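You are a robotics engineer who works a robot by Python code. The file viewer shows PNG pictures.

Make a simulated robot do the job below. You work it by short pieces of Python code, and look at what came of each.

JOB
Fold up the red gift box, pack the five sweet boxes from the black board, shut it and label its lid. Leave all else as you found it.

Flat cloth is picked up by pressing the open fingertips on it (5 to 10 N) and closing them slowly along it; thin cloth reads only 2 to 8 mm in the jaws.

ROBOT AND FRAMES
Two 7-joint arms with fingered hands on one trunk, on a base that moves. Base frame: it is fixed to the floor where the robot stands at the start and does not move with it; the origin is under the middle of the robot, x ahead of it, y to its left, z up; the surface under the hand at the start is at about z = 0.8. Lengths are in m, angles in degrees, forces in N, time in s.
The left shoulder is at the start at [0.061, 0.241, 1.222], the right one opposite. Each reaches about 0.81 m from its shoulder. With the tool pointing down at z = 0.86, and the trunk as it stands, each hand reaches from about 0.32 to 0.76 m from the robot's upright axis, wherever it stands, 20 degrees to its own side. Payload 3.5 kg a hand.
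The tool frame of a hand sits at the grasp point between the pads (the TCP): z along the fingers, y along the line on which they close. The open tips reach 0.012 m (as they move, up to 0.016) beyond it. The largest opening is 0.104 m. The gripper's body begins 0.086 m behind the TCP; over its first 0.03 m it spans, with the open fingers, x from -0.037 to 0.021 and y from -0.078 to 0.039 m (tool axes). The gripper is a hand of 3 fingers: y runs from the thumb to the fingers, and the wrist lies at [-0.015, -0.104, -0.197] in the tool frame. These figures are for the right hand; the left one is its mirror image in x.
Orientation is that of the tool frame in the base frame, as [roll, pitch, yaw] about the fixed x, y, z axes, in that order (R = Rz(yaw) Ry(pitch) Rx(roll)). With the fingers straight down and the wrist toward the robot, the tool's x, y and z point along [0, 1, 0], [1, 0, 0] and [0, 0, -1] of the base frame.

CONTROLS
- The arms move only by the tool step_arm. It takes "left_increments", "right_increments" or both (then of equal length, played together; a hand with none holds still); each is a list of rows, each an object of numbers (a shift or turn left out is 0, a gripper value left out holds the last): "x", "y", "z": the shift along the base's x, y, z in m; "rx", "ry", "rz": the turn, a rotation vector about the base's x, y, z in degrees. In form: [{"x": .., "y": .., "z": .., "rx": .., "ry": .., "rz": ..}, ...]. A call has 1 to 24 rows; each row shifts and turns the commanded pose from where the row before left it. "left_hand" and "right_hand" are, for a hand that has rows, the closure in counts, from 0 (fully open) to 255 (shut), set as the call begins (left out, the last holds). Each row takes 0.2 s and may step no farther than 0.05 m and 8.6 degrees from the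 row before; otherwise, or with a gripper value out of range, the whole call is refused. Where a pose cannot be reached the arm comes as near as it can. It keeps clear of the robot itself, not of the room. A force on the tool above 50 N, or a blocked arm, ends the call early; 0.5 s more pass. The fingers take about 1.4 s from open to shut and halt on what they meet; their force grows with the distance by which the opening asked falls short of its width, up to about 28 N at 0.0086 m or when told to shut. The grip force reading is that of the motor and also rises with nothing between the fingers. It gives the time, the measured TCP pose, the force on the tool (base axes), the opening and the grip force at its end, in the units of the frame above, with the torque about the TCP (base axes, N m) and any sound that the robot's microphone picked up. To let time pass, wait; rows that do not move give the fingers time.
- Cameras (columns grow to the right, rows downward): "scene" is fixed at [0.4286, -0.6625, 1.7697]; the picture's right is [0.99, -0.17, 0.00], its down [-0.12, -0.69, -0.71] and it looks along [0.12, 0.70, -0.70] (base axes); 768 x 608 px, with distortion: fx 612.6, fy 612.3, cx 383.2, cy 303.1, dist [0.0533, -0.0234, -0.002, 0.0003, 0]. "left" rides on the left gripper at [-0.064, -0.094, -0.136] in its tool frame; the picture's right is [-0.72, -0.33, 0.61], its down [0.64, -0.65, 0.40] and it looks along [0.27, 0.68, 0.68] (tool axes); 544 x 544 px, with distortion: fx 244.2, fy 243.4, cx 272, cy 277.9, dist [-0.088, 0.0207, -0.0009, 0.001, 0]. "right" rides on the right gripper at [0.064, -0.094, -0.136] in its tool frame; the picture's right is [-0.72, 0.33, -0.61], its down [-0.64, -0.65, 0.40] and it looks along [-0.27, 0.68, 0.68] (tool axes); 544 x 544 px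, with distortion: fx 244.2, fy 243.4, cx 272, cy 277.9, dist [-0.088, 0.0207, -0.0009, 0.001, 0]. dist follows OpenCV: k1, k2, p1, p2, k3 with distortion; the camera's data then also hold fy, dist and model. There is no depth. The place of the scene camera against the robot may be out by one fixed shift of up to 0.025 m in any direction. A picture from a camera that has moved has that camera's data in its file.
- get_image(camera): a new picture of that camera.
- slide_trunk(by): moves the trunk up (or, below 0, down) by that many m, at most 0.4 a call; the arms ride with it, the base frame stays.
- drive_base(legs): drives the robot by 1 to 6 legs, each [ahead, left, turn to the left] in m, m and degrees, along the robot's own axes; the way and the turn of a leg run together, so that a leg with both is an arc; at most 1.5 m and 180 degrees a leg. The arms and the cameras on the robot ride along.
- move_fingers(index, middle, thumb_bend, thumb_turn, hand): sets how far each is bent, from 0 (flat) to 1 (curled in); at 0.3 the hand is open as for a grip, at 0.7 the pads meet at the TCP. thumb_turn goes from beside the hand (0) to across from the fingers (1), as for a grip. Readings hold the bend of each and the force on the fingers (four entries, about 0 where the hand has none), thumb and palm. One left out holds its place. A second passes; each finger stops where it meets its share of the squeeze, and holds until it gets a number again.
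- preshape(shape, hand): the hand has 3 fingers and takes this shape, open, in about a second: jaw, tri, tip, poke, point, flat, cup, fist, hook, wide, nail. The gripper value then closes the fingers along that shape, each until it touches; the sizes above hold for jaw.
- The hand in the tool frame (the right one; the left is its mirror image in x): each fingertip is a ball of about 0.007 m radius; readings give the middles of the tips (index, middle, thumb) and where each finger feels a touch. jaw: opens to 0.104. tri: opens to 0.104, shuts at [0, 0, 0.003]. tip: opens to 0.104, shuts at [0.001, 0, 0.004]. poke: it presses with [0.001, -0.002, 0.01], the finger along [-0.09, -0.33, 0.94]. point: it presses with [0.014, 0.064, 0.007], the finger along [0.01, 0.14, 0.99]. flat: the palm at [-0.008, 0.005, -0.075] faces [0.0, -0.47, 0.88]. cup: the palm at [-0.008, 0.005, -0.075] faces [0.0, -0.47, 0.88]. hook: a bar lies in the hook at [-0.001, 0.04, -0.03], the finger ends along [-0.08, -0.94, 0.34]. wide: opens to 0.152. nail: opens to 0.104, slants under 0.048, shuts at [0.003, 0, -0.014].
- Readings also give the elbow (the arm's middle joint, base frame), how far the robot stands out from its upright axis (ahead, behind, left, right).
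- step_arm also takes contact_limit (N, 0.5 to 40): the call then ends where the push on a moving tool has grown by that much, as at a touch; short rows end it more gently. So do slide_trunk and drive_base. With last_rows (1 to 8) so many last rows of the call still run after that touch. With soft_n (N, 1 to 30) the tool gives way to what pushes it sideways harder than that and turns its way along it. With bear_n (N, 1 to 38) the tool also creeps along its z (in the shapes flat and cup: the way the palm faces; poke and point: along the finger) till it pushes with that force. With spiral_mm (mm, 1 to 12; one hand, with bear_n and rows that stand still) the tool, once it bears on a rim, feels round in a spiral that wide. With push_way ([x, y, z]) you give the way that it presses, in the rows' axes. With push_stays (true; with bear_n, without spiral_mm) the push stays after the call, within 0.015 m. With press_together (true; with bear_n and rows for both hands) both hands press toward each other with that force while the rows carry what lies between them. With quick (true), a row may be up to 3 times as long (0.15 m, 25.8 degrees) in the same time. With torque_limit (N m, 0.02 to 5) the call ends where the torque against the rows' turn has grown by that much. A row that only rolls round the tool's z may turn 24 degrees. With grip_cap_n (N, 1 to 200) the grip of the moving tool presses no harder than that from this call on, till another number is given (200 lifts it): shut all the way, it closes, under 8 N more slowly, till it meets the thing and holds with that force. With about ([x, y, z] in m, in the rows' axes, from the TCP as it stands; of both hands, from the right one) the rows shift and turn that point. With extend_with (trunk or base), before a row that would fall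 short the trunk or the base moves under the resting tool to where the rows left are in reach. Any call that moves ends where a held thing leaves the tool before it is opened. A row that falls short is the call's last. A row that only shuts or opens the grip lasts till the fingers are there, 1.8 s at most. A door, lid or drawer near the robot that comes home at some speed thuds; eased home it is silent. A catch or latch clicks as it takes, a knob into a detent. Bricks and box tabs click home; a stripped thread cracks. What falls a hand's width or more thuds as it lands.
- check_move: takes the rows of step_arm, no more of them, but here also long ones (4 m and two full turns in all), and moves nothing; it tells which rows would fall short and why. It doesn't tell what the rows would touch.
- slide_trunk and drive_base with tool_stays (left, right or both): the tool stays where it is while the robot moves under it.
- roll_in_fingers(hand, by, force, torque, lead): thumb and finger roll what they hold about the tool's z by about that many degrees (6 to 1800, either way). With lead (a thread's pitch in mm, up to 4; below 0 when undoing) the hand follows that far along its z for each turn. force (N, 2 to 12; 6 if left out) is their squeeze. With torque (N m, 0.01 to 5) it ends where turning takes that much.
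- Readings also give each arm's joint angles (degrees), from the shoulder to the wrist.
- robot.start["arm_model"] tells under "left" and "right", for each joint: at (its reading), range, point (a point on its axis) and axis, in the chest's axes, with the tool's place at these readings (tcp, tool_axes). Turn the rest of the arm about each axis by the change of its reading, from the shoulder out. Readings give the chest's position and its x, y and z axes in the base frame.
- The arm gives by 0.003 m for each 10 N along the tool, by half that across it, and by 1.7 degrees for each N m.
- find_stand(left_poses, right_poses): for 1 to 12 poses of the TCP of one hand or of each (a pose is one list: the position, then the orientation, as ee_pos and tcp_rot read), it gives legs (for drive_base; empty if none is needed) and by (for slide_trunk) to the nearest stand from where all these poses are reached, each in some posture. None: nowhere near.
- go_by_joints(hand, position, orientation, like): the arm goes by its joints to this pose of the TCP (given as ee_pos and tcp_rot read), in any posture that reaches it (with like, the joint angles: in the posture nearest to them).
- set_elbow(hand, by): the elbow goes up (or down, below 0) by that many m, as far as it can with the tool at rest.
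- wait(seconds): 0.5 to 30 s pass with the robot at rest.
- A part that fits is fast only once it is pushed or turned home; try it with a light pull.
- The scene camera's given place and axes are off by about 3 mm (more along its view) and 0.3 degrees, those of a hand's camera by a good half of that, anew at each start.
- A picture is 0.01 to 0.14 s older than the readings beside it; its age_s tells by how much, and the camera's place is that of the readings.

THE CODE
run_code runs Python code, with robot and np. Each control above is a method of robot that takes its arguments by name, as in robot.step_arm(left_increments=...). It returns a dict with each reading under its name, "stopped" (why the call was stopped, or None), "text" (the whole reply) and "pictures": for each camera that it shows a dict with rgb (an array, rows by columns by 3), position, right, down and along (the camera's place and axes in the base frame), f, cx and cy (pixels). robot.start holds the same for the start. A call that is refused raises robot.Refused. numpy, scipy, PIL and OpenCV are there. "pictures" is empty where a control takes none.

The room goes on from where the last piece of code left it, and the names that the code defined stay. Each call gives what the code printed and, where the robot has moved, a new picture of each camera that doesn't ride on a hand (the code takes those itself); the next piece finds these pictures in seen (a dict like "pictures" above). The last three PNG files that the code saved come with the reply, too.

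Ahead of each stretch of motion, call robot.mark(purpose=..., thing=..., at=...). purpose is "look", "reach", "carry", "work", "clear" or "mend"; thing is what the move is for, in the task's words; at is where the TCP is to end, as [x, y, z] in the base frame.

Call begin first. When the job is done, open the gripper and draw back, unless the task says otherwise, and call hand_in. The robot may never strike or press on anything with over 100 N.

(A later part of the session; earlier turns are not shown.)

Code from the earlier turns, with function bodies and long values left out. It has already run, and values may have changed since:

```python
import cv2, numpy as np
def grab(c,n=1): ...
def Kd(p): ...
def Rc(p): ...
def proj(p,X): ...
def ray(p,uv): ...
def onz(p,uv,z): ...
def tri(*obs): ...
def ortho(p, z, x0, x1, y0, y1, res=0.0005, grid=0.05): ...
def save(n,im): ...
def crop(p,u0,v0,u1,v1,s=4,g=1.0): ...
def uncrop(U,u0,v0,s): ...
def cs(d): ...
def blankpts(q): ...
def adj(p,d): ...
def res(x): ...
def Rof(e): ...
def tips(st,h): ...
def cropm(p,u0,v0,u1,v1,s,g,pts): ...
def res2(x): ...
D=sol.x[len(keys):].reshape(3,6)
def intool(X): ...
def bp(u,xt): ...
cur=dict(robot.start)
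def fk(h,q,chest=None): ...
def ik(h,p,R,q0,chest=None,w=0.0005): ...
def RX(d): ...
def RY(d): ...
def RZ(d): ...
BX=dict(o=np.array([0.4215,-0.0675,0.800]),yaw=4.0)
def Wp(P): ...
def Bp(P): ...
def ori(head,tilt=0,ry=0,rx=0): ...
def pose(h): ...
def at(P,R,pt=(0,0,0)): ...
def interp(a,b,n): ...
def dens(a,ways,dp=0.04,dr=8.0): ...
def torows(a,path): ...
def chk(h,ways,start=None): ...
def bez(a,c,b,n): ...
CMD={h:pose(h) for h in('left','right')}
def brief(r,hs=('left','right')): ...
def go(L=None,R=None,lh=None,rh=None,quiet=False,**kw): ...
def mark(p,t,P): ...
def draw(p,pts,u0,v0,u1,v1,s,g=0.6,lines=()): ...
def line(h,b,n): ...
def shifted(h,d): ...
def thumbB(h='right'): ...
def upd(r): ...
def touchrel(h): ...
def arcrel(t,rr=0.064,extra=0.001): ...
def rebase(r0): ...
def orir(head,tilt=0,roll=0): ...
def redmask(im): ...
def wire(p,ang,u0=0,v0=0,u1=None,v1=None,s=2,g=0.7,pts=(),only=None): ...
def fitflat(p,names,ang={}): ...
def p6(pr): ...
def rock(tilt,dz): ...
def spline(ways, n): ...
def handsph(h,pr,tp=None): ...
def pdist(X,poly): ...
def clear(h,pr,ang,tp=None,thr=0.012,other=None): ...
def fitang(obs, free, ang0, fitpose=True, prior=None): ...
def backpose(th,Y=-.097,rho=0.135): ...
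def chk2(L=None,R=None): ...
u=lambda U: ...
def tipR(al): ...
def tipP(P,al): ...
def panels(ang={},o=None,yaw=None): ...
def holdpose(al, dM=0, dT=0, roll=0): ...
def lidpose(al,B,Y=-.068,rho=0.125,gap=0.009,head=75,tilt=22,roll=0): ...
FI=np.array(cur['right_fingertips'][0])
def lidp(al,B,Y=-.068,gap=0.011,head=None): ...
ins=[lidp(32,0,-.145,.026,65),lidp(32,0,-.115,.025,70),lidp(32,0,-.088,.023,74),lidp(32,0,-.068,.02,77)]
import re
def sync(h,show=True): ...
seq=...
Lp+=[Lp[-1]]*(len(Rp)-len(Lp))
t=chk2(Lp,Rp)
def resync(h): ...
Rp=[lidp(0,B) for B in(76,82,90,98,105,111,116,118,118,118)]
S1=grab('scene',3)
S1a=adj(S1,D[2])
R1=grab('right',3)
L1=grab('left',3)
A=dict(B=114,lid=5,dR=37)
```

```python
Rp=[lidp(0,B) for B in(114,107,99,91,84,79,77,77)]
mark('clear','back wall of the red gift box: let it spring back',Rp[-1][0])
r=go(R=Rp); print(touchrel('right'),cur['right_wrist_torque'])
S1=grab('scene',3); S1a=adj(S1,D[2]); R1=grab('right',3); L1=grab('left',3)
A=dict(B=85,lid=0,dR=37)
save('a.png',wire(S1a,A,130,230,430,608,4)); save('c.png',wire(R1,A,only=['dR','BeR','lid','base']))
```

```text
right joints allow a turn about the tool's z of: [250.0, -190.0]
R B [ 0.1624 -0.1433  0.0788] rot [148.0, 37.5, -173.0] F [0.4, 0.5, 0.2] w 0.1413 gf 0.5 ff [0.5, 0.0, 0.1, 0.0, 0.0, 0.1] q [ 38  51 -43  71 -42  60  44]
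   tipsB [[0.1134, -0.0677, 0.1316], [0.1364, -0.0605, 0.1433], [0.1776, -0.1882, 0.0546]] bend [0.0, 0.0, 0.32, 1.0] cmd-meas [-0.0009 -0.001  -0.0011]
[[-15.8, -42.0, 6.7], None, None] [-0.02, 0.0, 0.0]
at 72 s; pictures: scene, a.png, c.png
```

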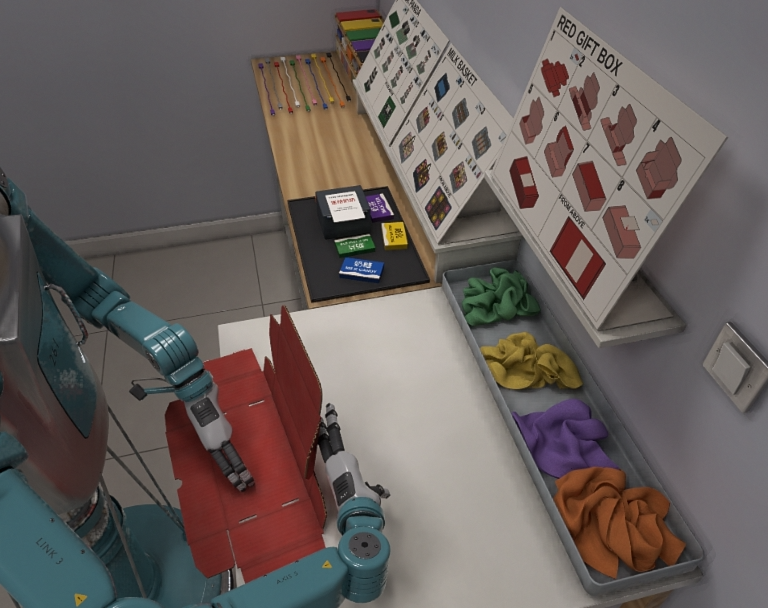

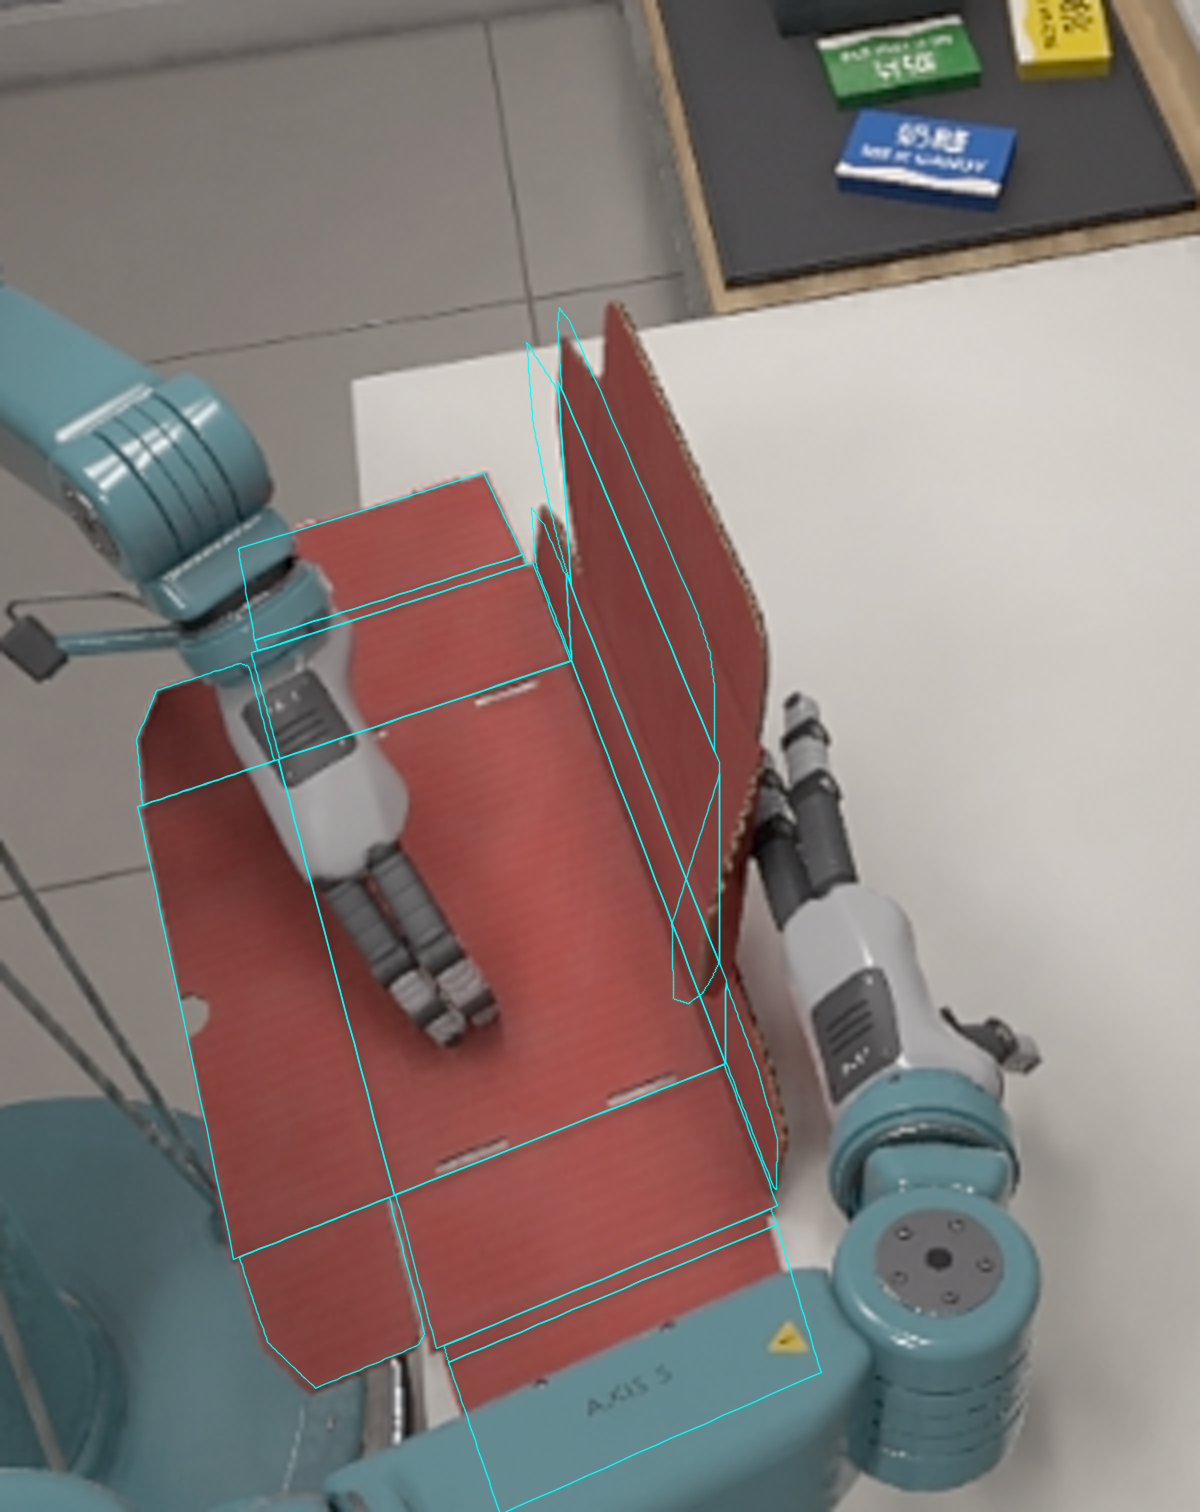

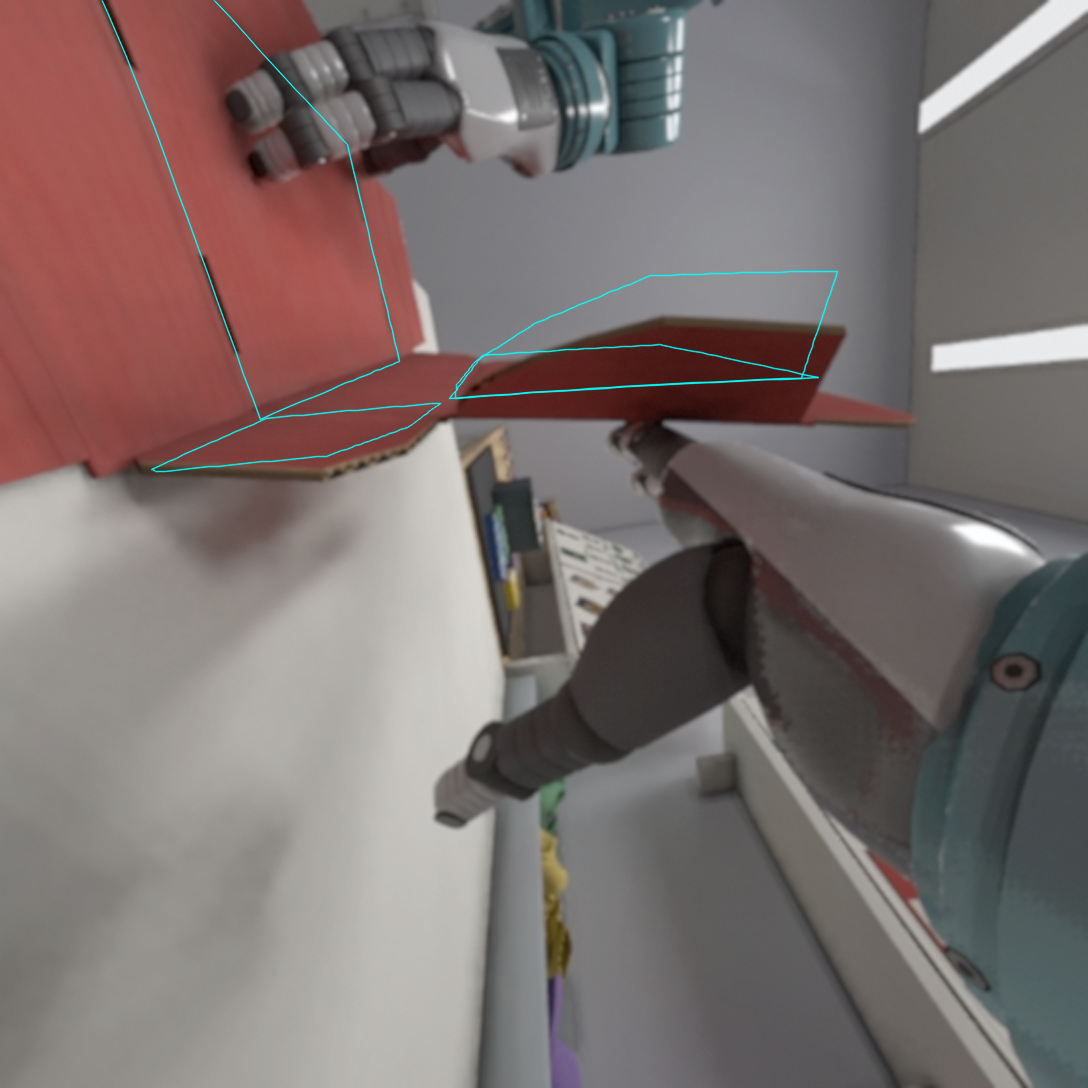

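```python
resync('left'); resync('right')
WT=np.array(cur['left_fingertips']); FTl=np.array([0,0.1008,-0.022])
up=(pose('left')[0]+[0,0,.012],pose('left')[1])
hov=at((-.003,.075,.042),ori(-75,3),FTl)
Lp=spline([CMD['left'],up,at((-.02,.0,.04),ori(-76,1,-4),FTl),hov],9)
Rp=[lidp(0,B,Y) for B,Y in((73,-.068),(68,-.067),(64,-.064),(61,-.06),(60,-.055),(60,-.05))]
for pr in Lp[2::2]: print(clear('left',pr,dict(B=70,dR=37)))
t=chk2(Lp,Rp); print(t)
mark('reach','red gift box: hold its floor from the side',hov[0])
if 'fall short' not in t:
    r=go(Lp,Rp)
    r=upd(robot.preshape(shape='flat',hand='left')); brief(r,['left']); print(cur['left_fingertips'])
    S1=grab('scene',3); S1a=adj(S1,D[2]); R1=grab('right',3)
    A=dict(B=65,lid=0,dR=37)
    save('a.png',wire(S1a,A,130,230,430,608,4)); save('c.png',wire(R1,A,only=['dR','BeR','lid','base']))
```

```text
{}
{}
{}
{}
every row is in reach
left fingertips at the last pose, as now bent (base frame): [[0.269, 0.047, 0.835], [0.284, 0.055, 0.833], [0.196, 0.196, 0.825]]
right fingertips at the last pose, as now bent (base frame): [[0.46, -0.051, 0.914], [0.483, -0.039, 0.921], [0.532, -0.155, 0.821]]
left joints allow a turn about the tool's z of: [240.0, -70.0] | right joints allow a turn about the tool's z of: [270.0, -200.0]
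L B [-0.0278  0.1709  0.0133] rot [176.3, -0.1, 28.1] F [0.9, -0.1, -0.4] w 0.1514 gf 0.1 ff [0.0, 0.0, 0.0, 0.0, 0.1, 0.0] q [ 18  32 -45 121  46 -65 -22]
   tipsB [[-0.0124, 0.0895, 0.0328], [0.0032, 0.0945, 0.0321], [-0.0484, 0.253, 0.0227]] bend [0.14, 0.16, 0.0, 1.0] cmd-meas [-0.001   0.      0.0015]
R B [ 0.1837 -0.1239  0.048 ] rot [145.2, 29.1, -177.6] F [0.1, 0.1, -0.7] w 0.1413 gf 0.4 ff [0.2, 0.1, 0.1, 0.0, 0.0, 0.0] q [ 43  42 -46  58 -42  62  48]
   tipsB [[0.146, -0.049, 0.1119], [0.1715, -0.0444, 0.1203], [0.1928, -0.1678, 0.0193]] bend [0.0, 0.0, 0.32, 1.0] cmd-meas [ 0.002  -0.0003  0.0013]
L B [-0.0278  0.1705  0.0132] rot [176.5, -0.1, 28.2] F [0.8, 0.0, 0.2] w 0.0961 gf 0.0 ff [0.0, 0.1, 0.0, 0.0, 0.1, 0.1] q [ 18  32 -45 121  46 -65 -22]
   tipsB [[-0.0163, 0.076, 0.0432], [0.0091, 0.0731, 0.0381], [-0.0689, 0.1115, 0.0634]] bend [0.0, 0.01, 0.32, 0.03] cmd-meas [-0.0011  0.0003  0.0016]
[[-0.0125, 0.0961, -0.0242], [0.0114, 0.1049, -0.0185], [-0.0545, 0.0498, -0.0473]]
at 76 s; pictures: scene, a.png, c.png
```

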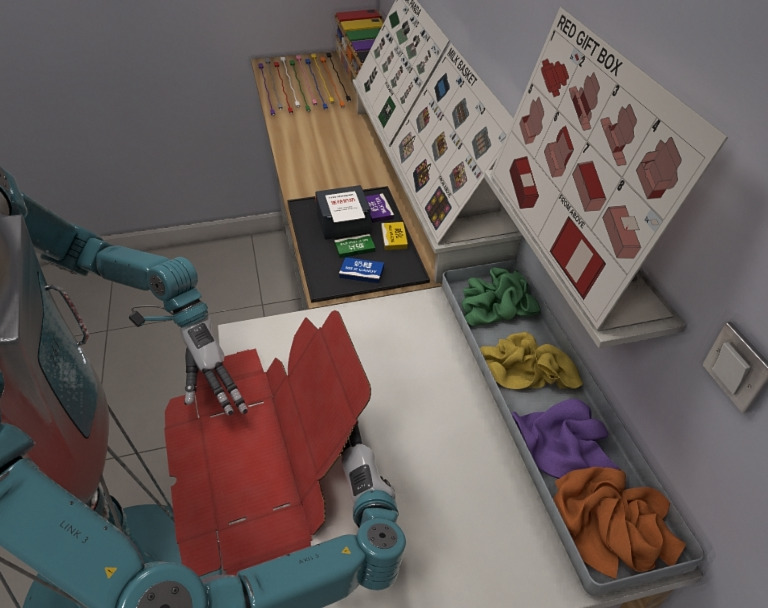

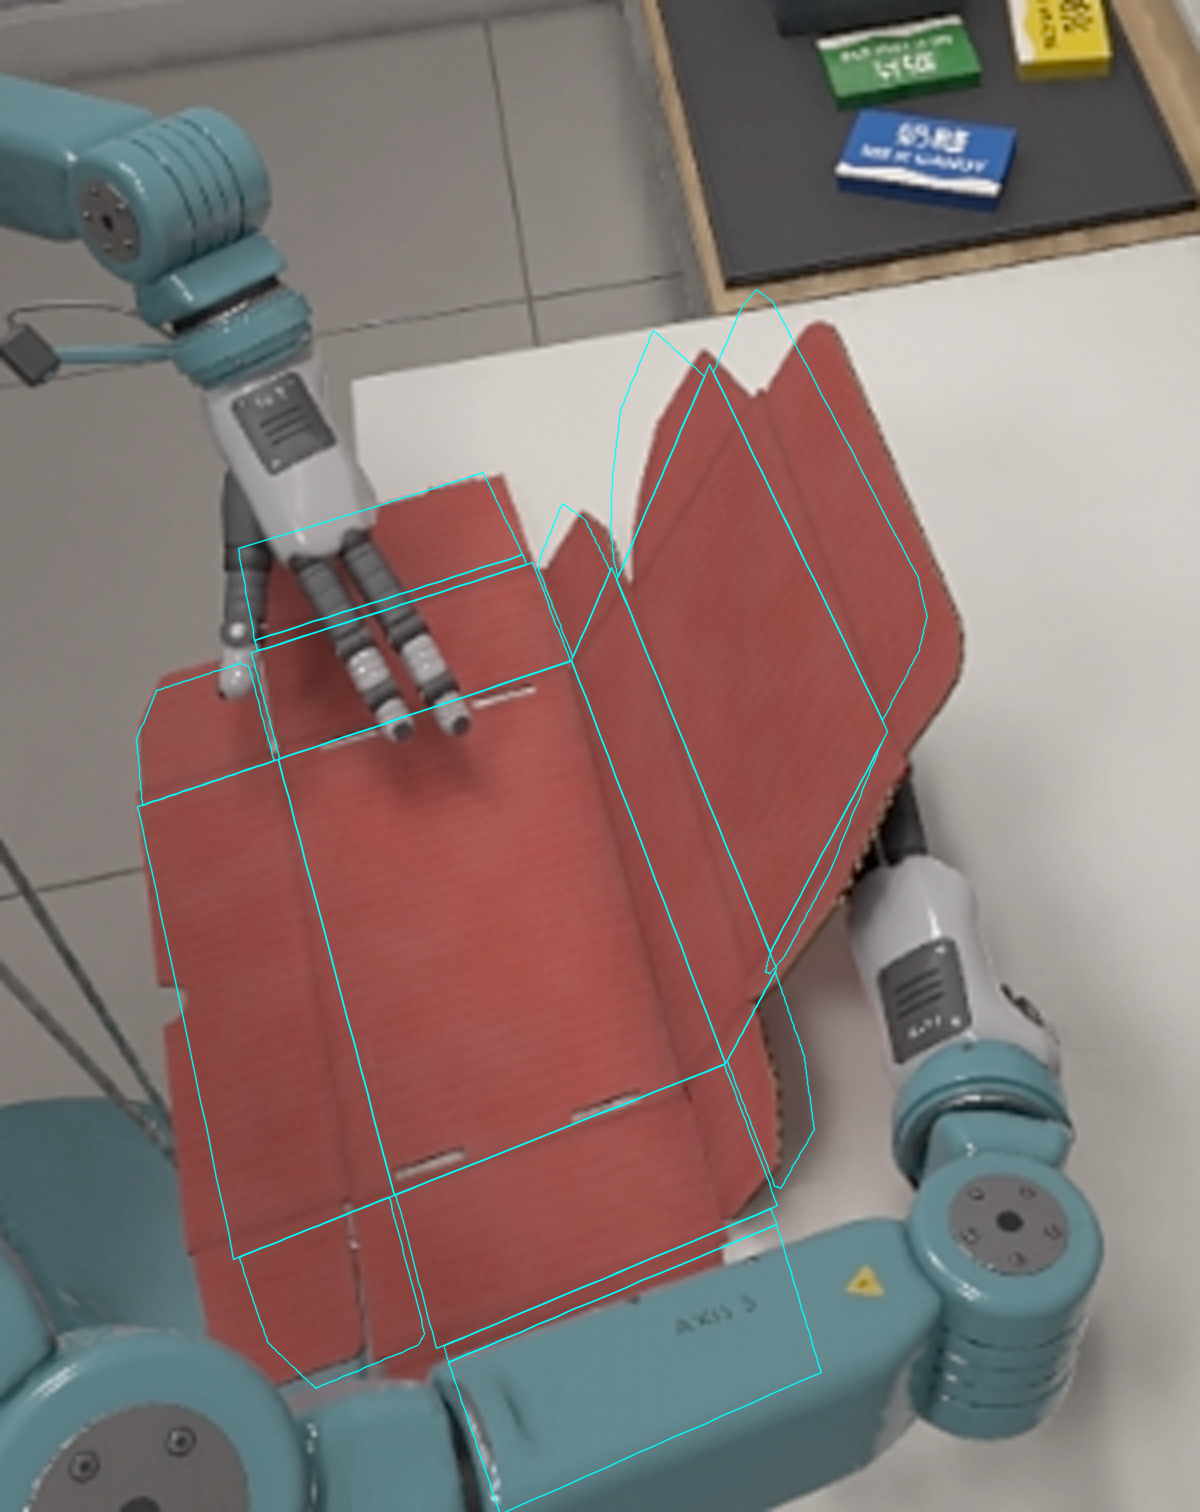

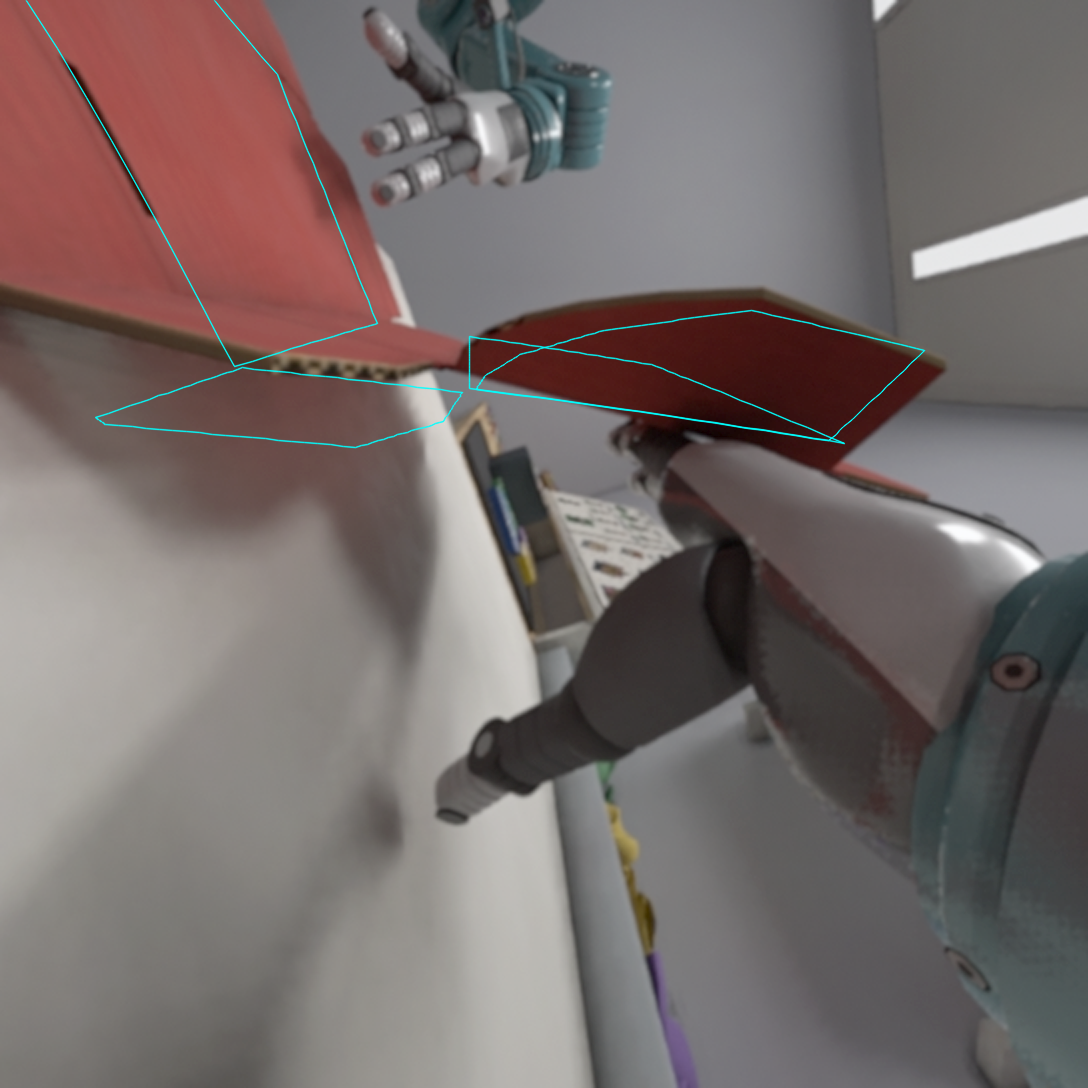

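```python
u=lambda U:uncrop(U,130,230,4)
obs=[(S1a,'iL',1,u((501,476))),(S1a,'BeL',3,u((585,511))),(S1a,'lid',0,u((632,583))),(S1a,'dL',5,u((705,349))),(S1a,'lid',1,u((762,388))),(S1a,'lid',2,u((911,766))),(S1a,'base',2,u((347,1200))),(S1a,'base',1,u((692,1087))),(S1a,'FeL',3,u((169,667))),(S1a,'F',1,u((138,797))),(S1a,'F',2,u((190,1252))),(S1a,'oR',1,u((725,1220))),(S1a,'dR',4,u((750,1000))),
 (R1,'dR',5,np.array((945,366))/2),(R1,'dR',4,np.array((763,290))/2),(R1,'BeR',3,np.array((272,362))/2)]
BX['yaw']=7
A,o,yaw=fitang(obs,['B','lid','dR'],dict(B=55,dR=37))
BX['o']=o; BX['yaw']=yaw
print('L',[Bp(t).round(4) for t in tips(cur,'left')]); print('R',[Bp(t).round(4) for t in tips(cur,'right')])
for y in(-.25,-.15,0,.1,.2): print('table edge',Bp((0.2568-0.0668*y,y,.8)).round(4))
FLi,FLm,FLt=np.array([[-0.0122,0.0959,-0.0242],[0.0111,0.1058,-0.0197],[-0.0404,0.0553,-0.0469]]); TPflat=np.array([FLi,FLm,FLt])
for X,hd in((0,-75),(-.006,-72),(-.006,-65)):
    hp=at((X,.07,.0085),orir(hd,19,0),FTl)
    print(X,hd,[Bp(hp[0]+hp[1]@t).round(3).tolist() for t in TPflat])
    for B in(140,150,160): print('  ',B,{k:v for k,v in clear('left',hp,dict(B=B,lid=7,dR=37),TPflat,thr=.008).items() if k.split('-')[1] not in('base','table')})
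def lidq(B,Y=-.055,rho=.125):
    s=np.clip((B-105)/45,0,1)
    return lidpose(0,B,Y,rho,0.011-.003*s,head=min(90,78+max(0,B-50)/4)+4*s,tilt=29-min(5,max(0,B-70)/5)-12*s,roll=-(16+0.48*(min(B,100)-32))+4*s)
for B in(100,120,135,145,155,163): 
    pr=lidq(B); print(B,Bp(pr[0]+pr[1]@FI).round(3),clear('right',pr,dict(B=B-4,lid=7,dR=37),thr=.012,other=handsph('left',hp,TPflat)))
```

```text
{'B': 59.3, 'dR': 35.8, 'lid': -0.6} [ 0.297  -0.0416  0.8005] 9.54 res [1.5 0.6 3.  0.4 0.5 1.6 1.7 1.3 2.6 1.  1.2 5.4 8.1 1.2 1.7 1.7]
L [array([-0.0147,  0.0775,  0.0432]), array([0.0109, 0.0765, 0.0381]), array([-0.0698,  0.1092,  0.0634])]
R [array([ 0.1564, -0.0352,  0.112 ]), array([ 0.1814, -0.0288,  0.1204]), array([ 0.2111, -0.1498,  0.0204])]
table edge [-0.0577 -0.2016 -0.0005]
table edge [-0.0477 -0.1019 -0.0005]
table edge [-0.0328  0.0477 -0.0005]
table edge [-0.0228  0.1474 -0.0005]
table edge [-0.0128  0.2471 -0.0005]
0 -75 [[-0.013, 0.072, 0.009], [0.012, 0.068, 0.008], [-0.052, 0.109, 0.017]]
   140 {'thb-oL': 8}
   150 {'midP-B': 6, 'mid-B': 6, 'midP-BeL': 7, 'mid-BeL': 7, 'midP-lid': 4, 'mid-lid': 4, 'idxP-dL': 3, 'midP-dL': -3, 'mid-dL': 3, 'palm-dL': -6, 'thb-oL': 8}
   160 {'midP-B': -2, 'mid-B': -3, 'midP-BeL': 1, 'mid-BeL': 1, 'idxP-lid': -1, 'idx-lid': -1, 'midP-lid': -5, 'mid-lid': -5, 'idxP-dL': -9, 'idx-dL': -2, 'midP-dL': -9, 'mid-dL': -9, 'thbP-dL': 0, 'thb-dL': 3, 'palm-dL': 0, 'thb-oL': 8}
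-0.006 -72 [[-0.019, 0.071, 0.009], [0.006, 0.068, 0.008], [-0.06, 0.106, 0.017]]
   140 {'thb-oL': 8}
   150 {'midP-lid': 7, 'mid-lid': 7, 'idxP-dL': 7, 'midP-dL': -2, 'mid-dL': 7, 'palm-dL': -7, 'thb-oL': 8}
   160 {'midP-B': 6, 'mid-B': 4, 'idxP-lid': 0, 'idx-lid': 0, 'midP-lid': -5, 'mid-lid': -5, 'idxP-dL': -10, 'idx-dL': -1, 'midP-dL': -9, 'mid-dL': -7, 'thbP-dL': 2, 'thb-dL': 5, 'palm-dL': -6, 'thb-oL': 8}
-0.006 -65 [[-0.019, 0.07, 0.009], [0.006, 0.07, 0.008], [-0.064, 0.099, 0.017]]
   140 {'thb-oL': 8}
   150 {'midP-dL': -1, 'palm-dL': -5, 'thb-oL': 8}
   160 {'mid-B': 6, 'idxP-lid': 0, 'idx-lid': 0, 'midP-lid': -4, 'mid-lid': -4, 'idxP-dL': -11, 'idx-dL': 0, 'midP-dL': -9, 'mid-dL': -6, 'thbP-dL': 2, 'thb-dL': 7, 'palm-dL': -10, 'thb-oL': 8}
100 [ 0.06  -0.055  0.126] {'idxP-lid': -3, 'idx-lid': -2, 'idxP-dR': -3, 'idx-dR': 3}
120 [ 0.017 -0.055  0.114] {'idxP-lid': 0, 'idx-lid': 0, 'idxP-dR': 0, 'idx-dR': 5}
135 [-0.011 -0.055  0.096] {'idxP-lid': 3, 'idx-lid': 0, 'idxP-dR': 5, 'idx-dR': 8}
145 [-0.027 -0.055  0.08 ] {'idxP-lid': 6, 'idx-lid': -1, 'idxP-dR': 8, 'idx-dR': 10}
155 [-0.039 -0.055  0.061] {'idxP-lid': 9, 'idx-lid': -1, 'idxP-dR': 12}
163 [-0.046 -0.055  0.045] {'thb-BeR': 12, 'idxP-lid': 10, 'idx-lid': -1, 'thb-sR': 9, 'thb-iR': 8, 'thb-table': 10}
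at 76 s; pictures: none, as the robot has not moved
```

```python
resync('left')
hp=at((0.0,.068,.0125),orir(-73,15,2),FTl)
mark('reach','red gift box: hold its floor from the side',hp[0])
r=go(L=bez(CMD['left'],(CMD['left'][0]+hp[0])/2+[0,0,.004],hp,4),quiet=True)
r=go(L=[CMD['left']]*5,bear_n=16,push_way=[0,0,-1],push_stays=True); print(touchrel('left'))
S1=grab('scene',4); S1a=adj(S1,D[2]); R1=grab('right',3)
A=dict(B=60,lid=0,dR=37)
save('a.png',wire(S1a,A,130,230,430,608,4)); save('c.png',wire(R1,A,only=['dR','BeR','lid','base']))
```

```text
left joints allow a turn about the tool's z of: [240.0, -60.0]
L B [-0.0248  0.1538 -0.0484] rot [162.2, -2.0, 26.4] F [-1.2, 2.6, 12.0] w 0.0 gf 0.1 ff [4.8, 6.3, 0.1, 0.0, 0.0, 0.0] q [ 12  32 -46 105  63 -39 -49]
   tipsB [[-0.0128, 0.0683, 0.0072], [0.0119, 0.064, 0.0064], [-0.0539, 0.1038, 0.0129]] bend [0.0, 0.0, 0.32, 0.0] cmd-meas [0. 0. 0.]
[[0.4, -0.1, -5.1], [-0.4, -0.2, -4.0], None]
at 79 s; pictures: scene, a.png, c.png
```

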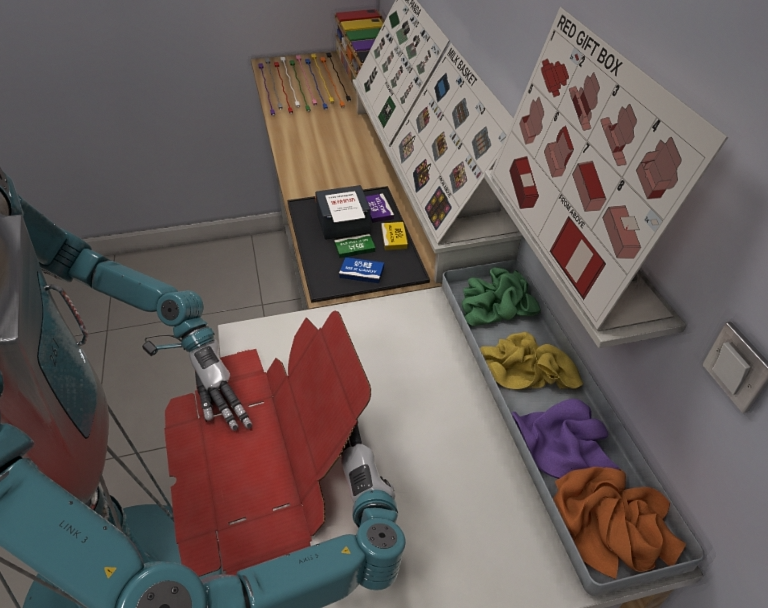

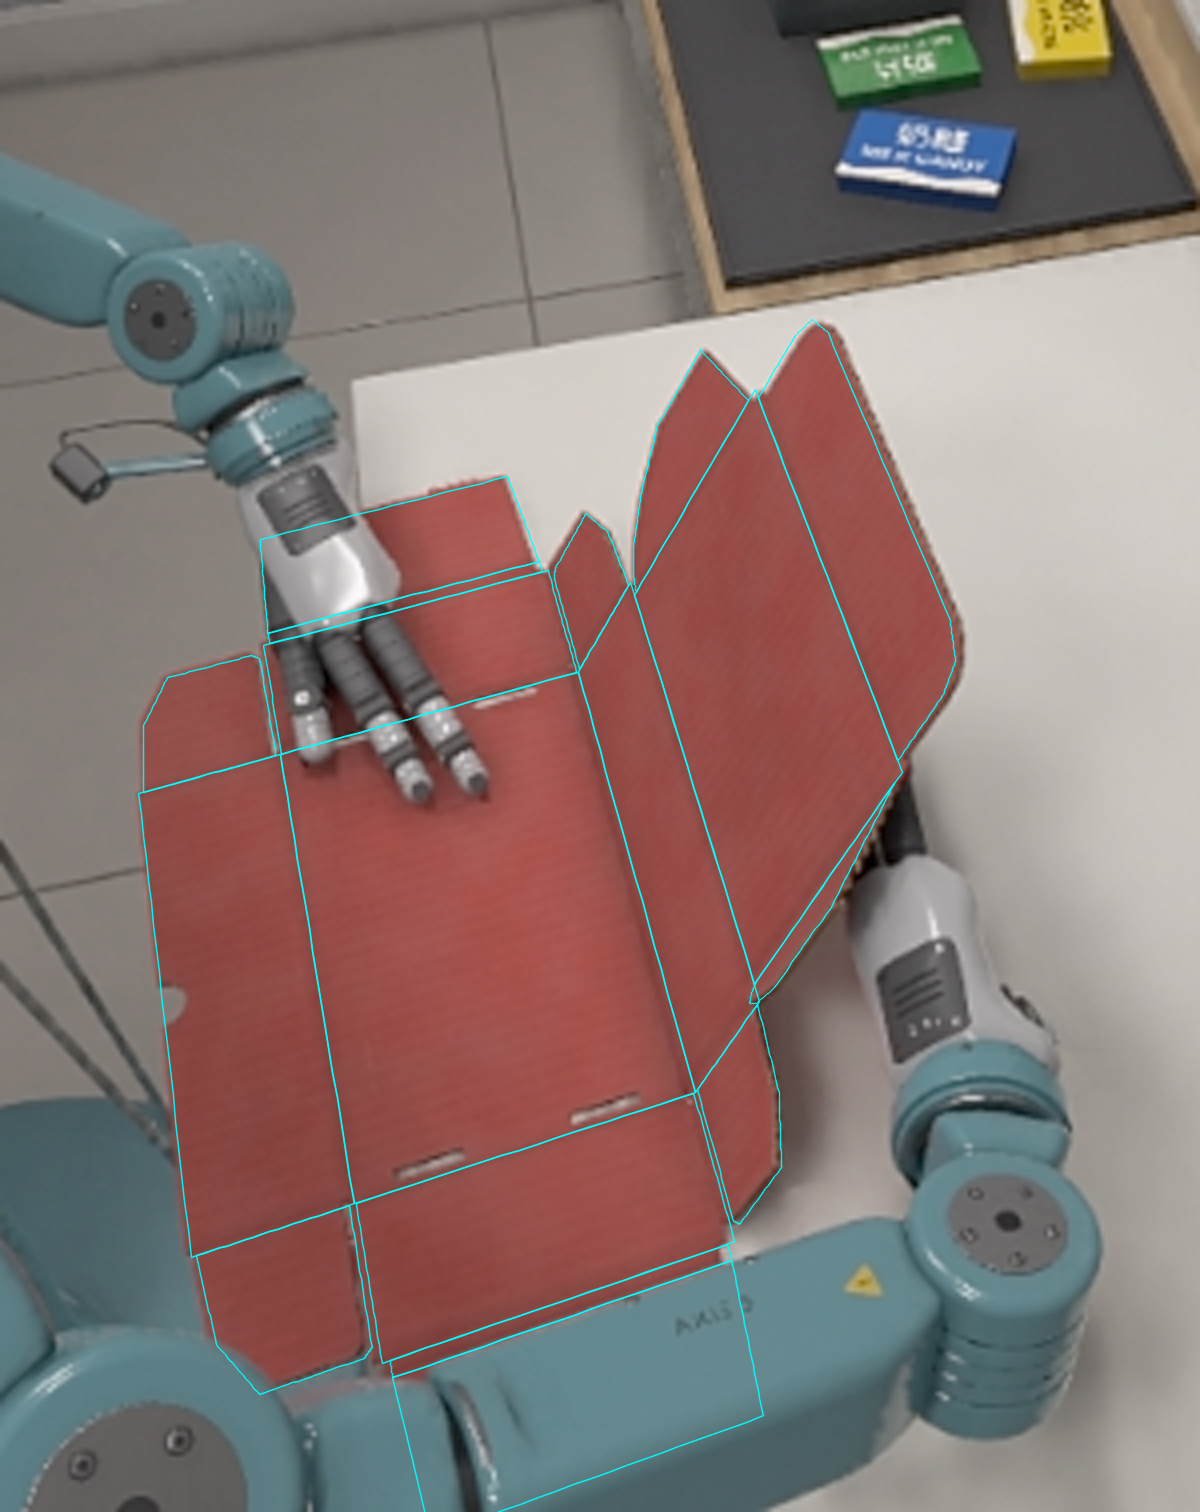

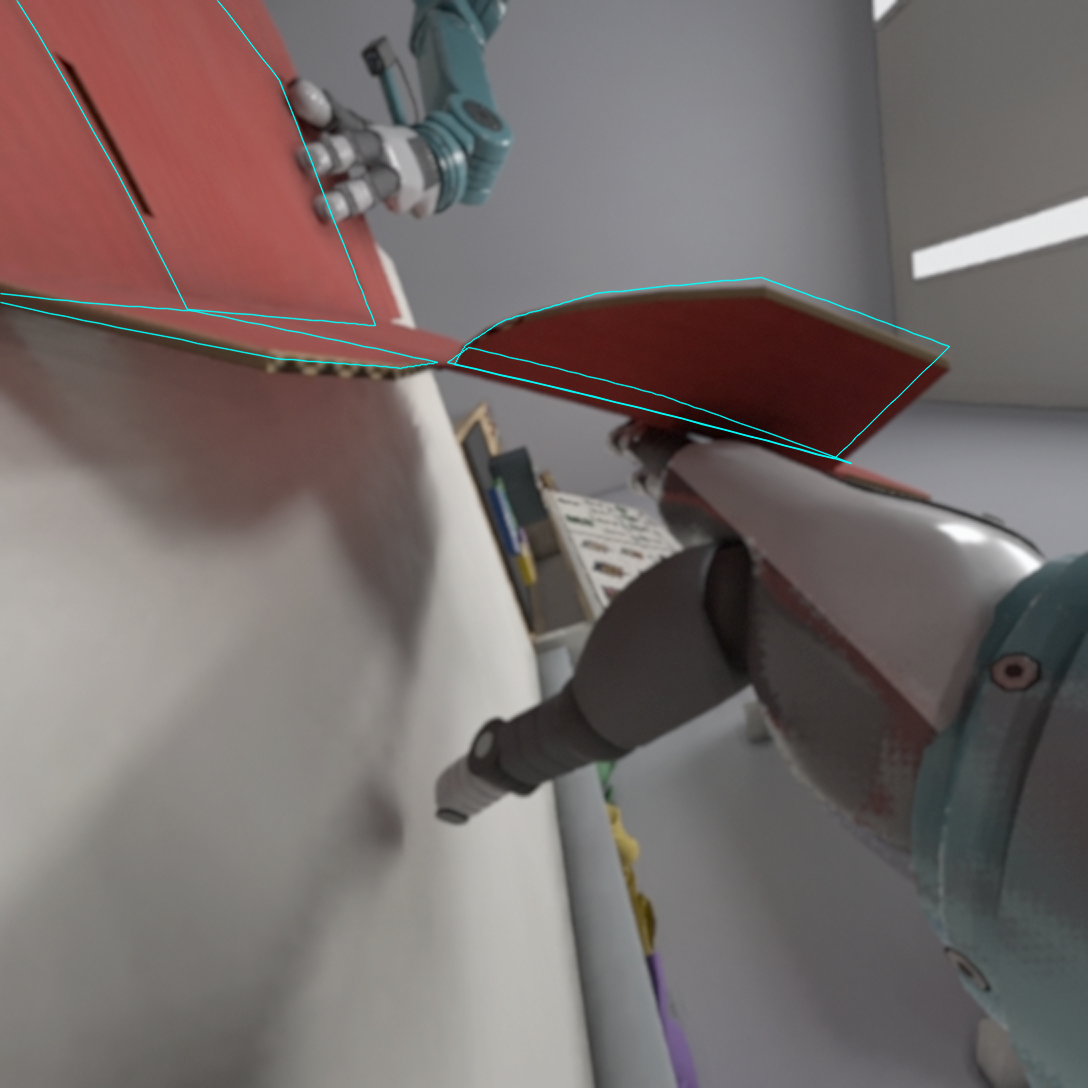

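```python
resync('right')
def lidq(B,Y=-.036,rho=.135):
    s=np.clip((B-105)/45,0,1)
    return lidpose(0,B,Y,rho-.005*s,0.012-.004*s,head=min(92,84+max(0,B-60)/5)+2*s,tilt=29-min(5,max(0,B-70)/5)-11*s,roll=-(16+0.48*(min(B,100)-32))+4*s)
Rp=[lidq(B) for B in(63,68,76,86,97,108,118,127,135,142,148,152,155,155,155,155)]
for B in(70,100,135,155): print(B,clear('right',lidq(B),dict(B=B-4,lid=7,dR=37),thr=.01,other=handsph('left',pose('left'))))
t=chk2(R=Rp); print(t)
mark('work','back wall of the red gift box: fold it far over',Rp[-1][0])
if 'fall short' not in t:
    r=go(R=Rp); print(touchrel('right'),cur['left_wrist_force'],cur['left_finger forces'])
    S1=grab('scene',3); S1a=adj(S1,D[2]); R1=grab('right',3); L1=grab('left',3)
    A=dict(B=150,lid=7,dR=37)
    save('a.png',wire(S1a,A,130,300,400,608,4)); save('c.png',wire(R1,A,only=['dR','BeR','lid','base'])); save('b.png',wire(L1,A,only=['dL','BeL','lid','base']))
```

```text
70 {'idxP-lid': -4, 'idx-lid': -2, 'midP-lid': 9, 'idxP-dR': -3, 'midP-dR': 9, 'palm-dR': 3}
100 {'idxP-lid': 0, 'idx-lid': 1, 'idxP-dR': 0, 'palm-dR': 7}
135 {'idxP-lid': 4, 'idx-lid': 1, 'idxP-dR': 8}
155 {'thb-BeR': 5, 'idxP-lid': 9, 'idx-lid': -1}
every row is in reach
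right fingertips at the last pose, as now bent (base frame): [[0.259, -0.084, 0.865], [0.28, -0.071, 0.876], [0.345, -0.211, 0.835]]
right joints allow a turn about the tool's z of: [120.0, -150.0]
R B [ 0.0058 -0.1256  0.0434] rot [169.6, 44.3, -165.9] F [1.8, -0.2, 4.2] w 0.1412 gf 2.4 ff [4.2, 0.1, 0.0, 0.0, 0.0, 0.0] q [ -5  77 -35 120 -37  13  27]
   tipsB [[-0.0413, -0.036, 0.0713], [-0.021, -0.0269, 0.0787], [0.0186, -0.1749, 0.0357]] bend [0.0, 0.0, 0.32, 1.0] cmd-meas [ 0.0004  0.0001 -0.0017]
[[-2.0, -0.1, -4.5], None, None] [-1.0, -0.1, 16.4] [7.1, 10.1, 0.0, 0.1, 0.0, 0.0]
at 82 s; pictures: scene, a.png, c.png, b.png
```

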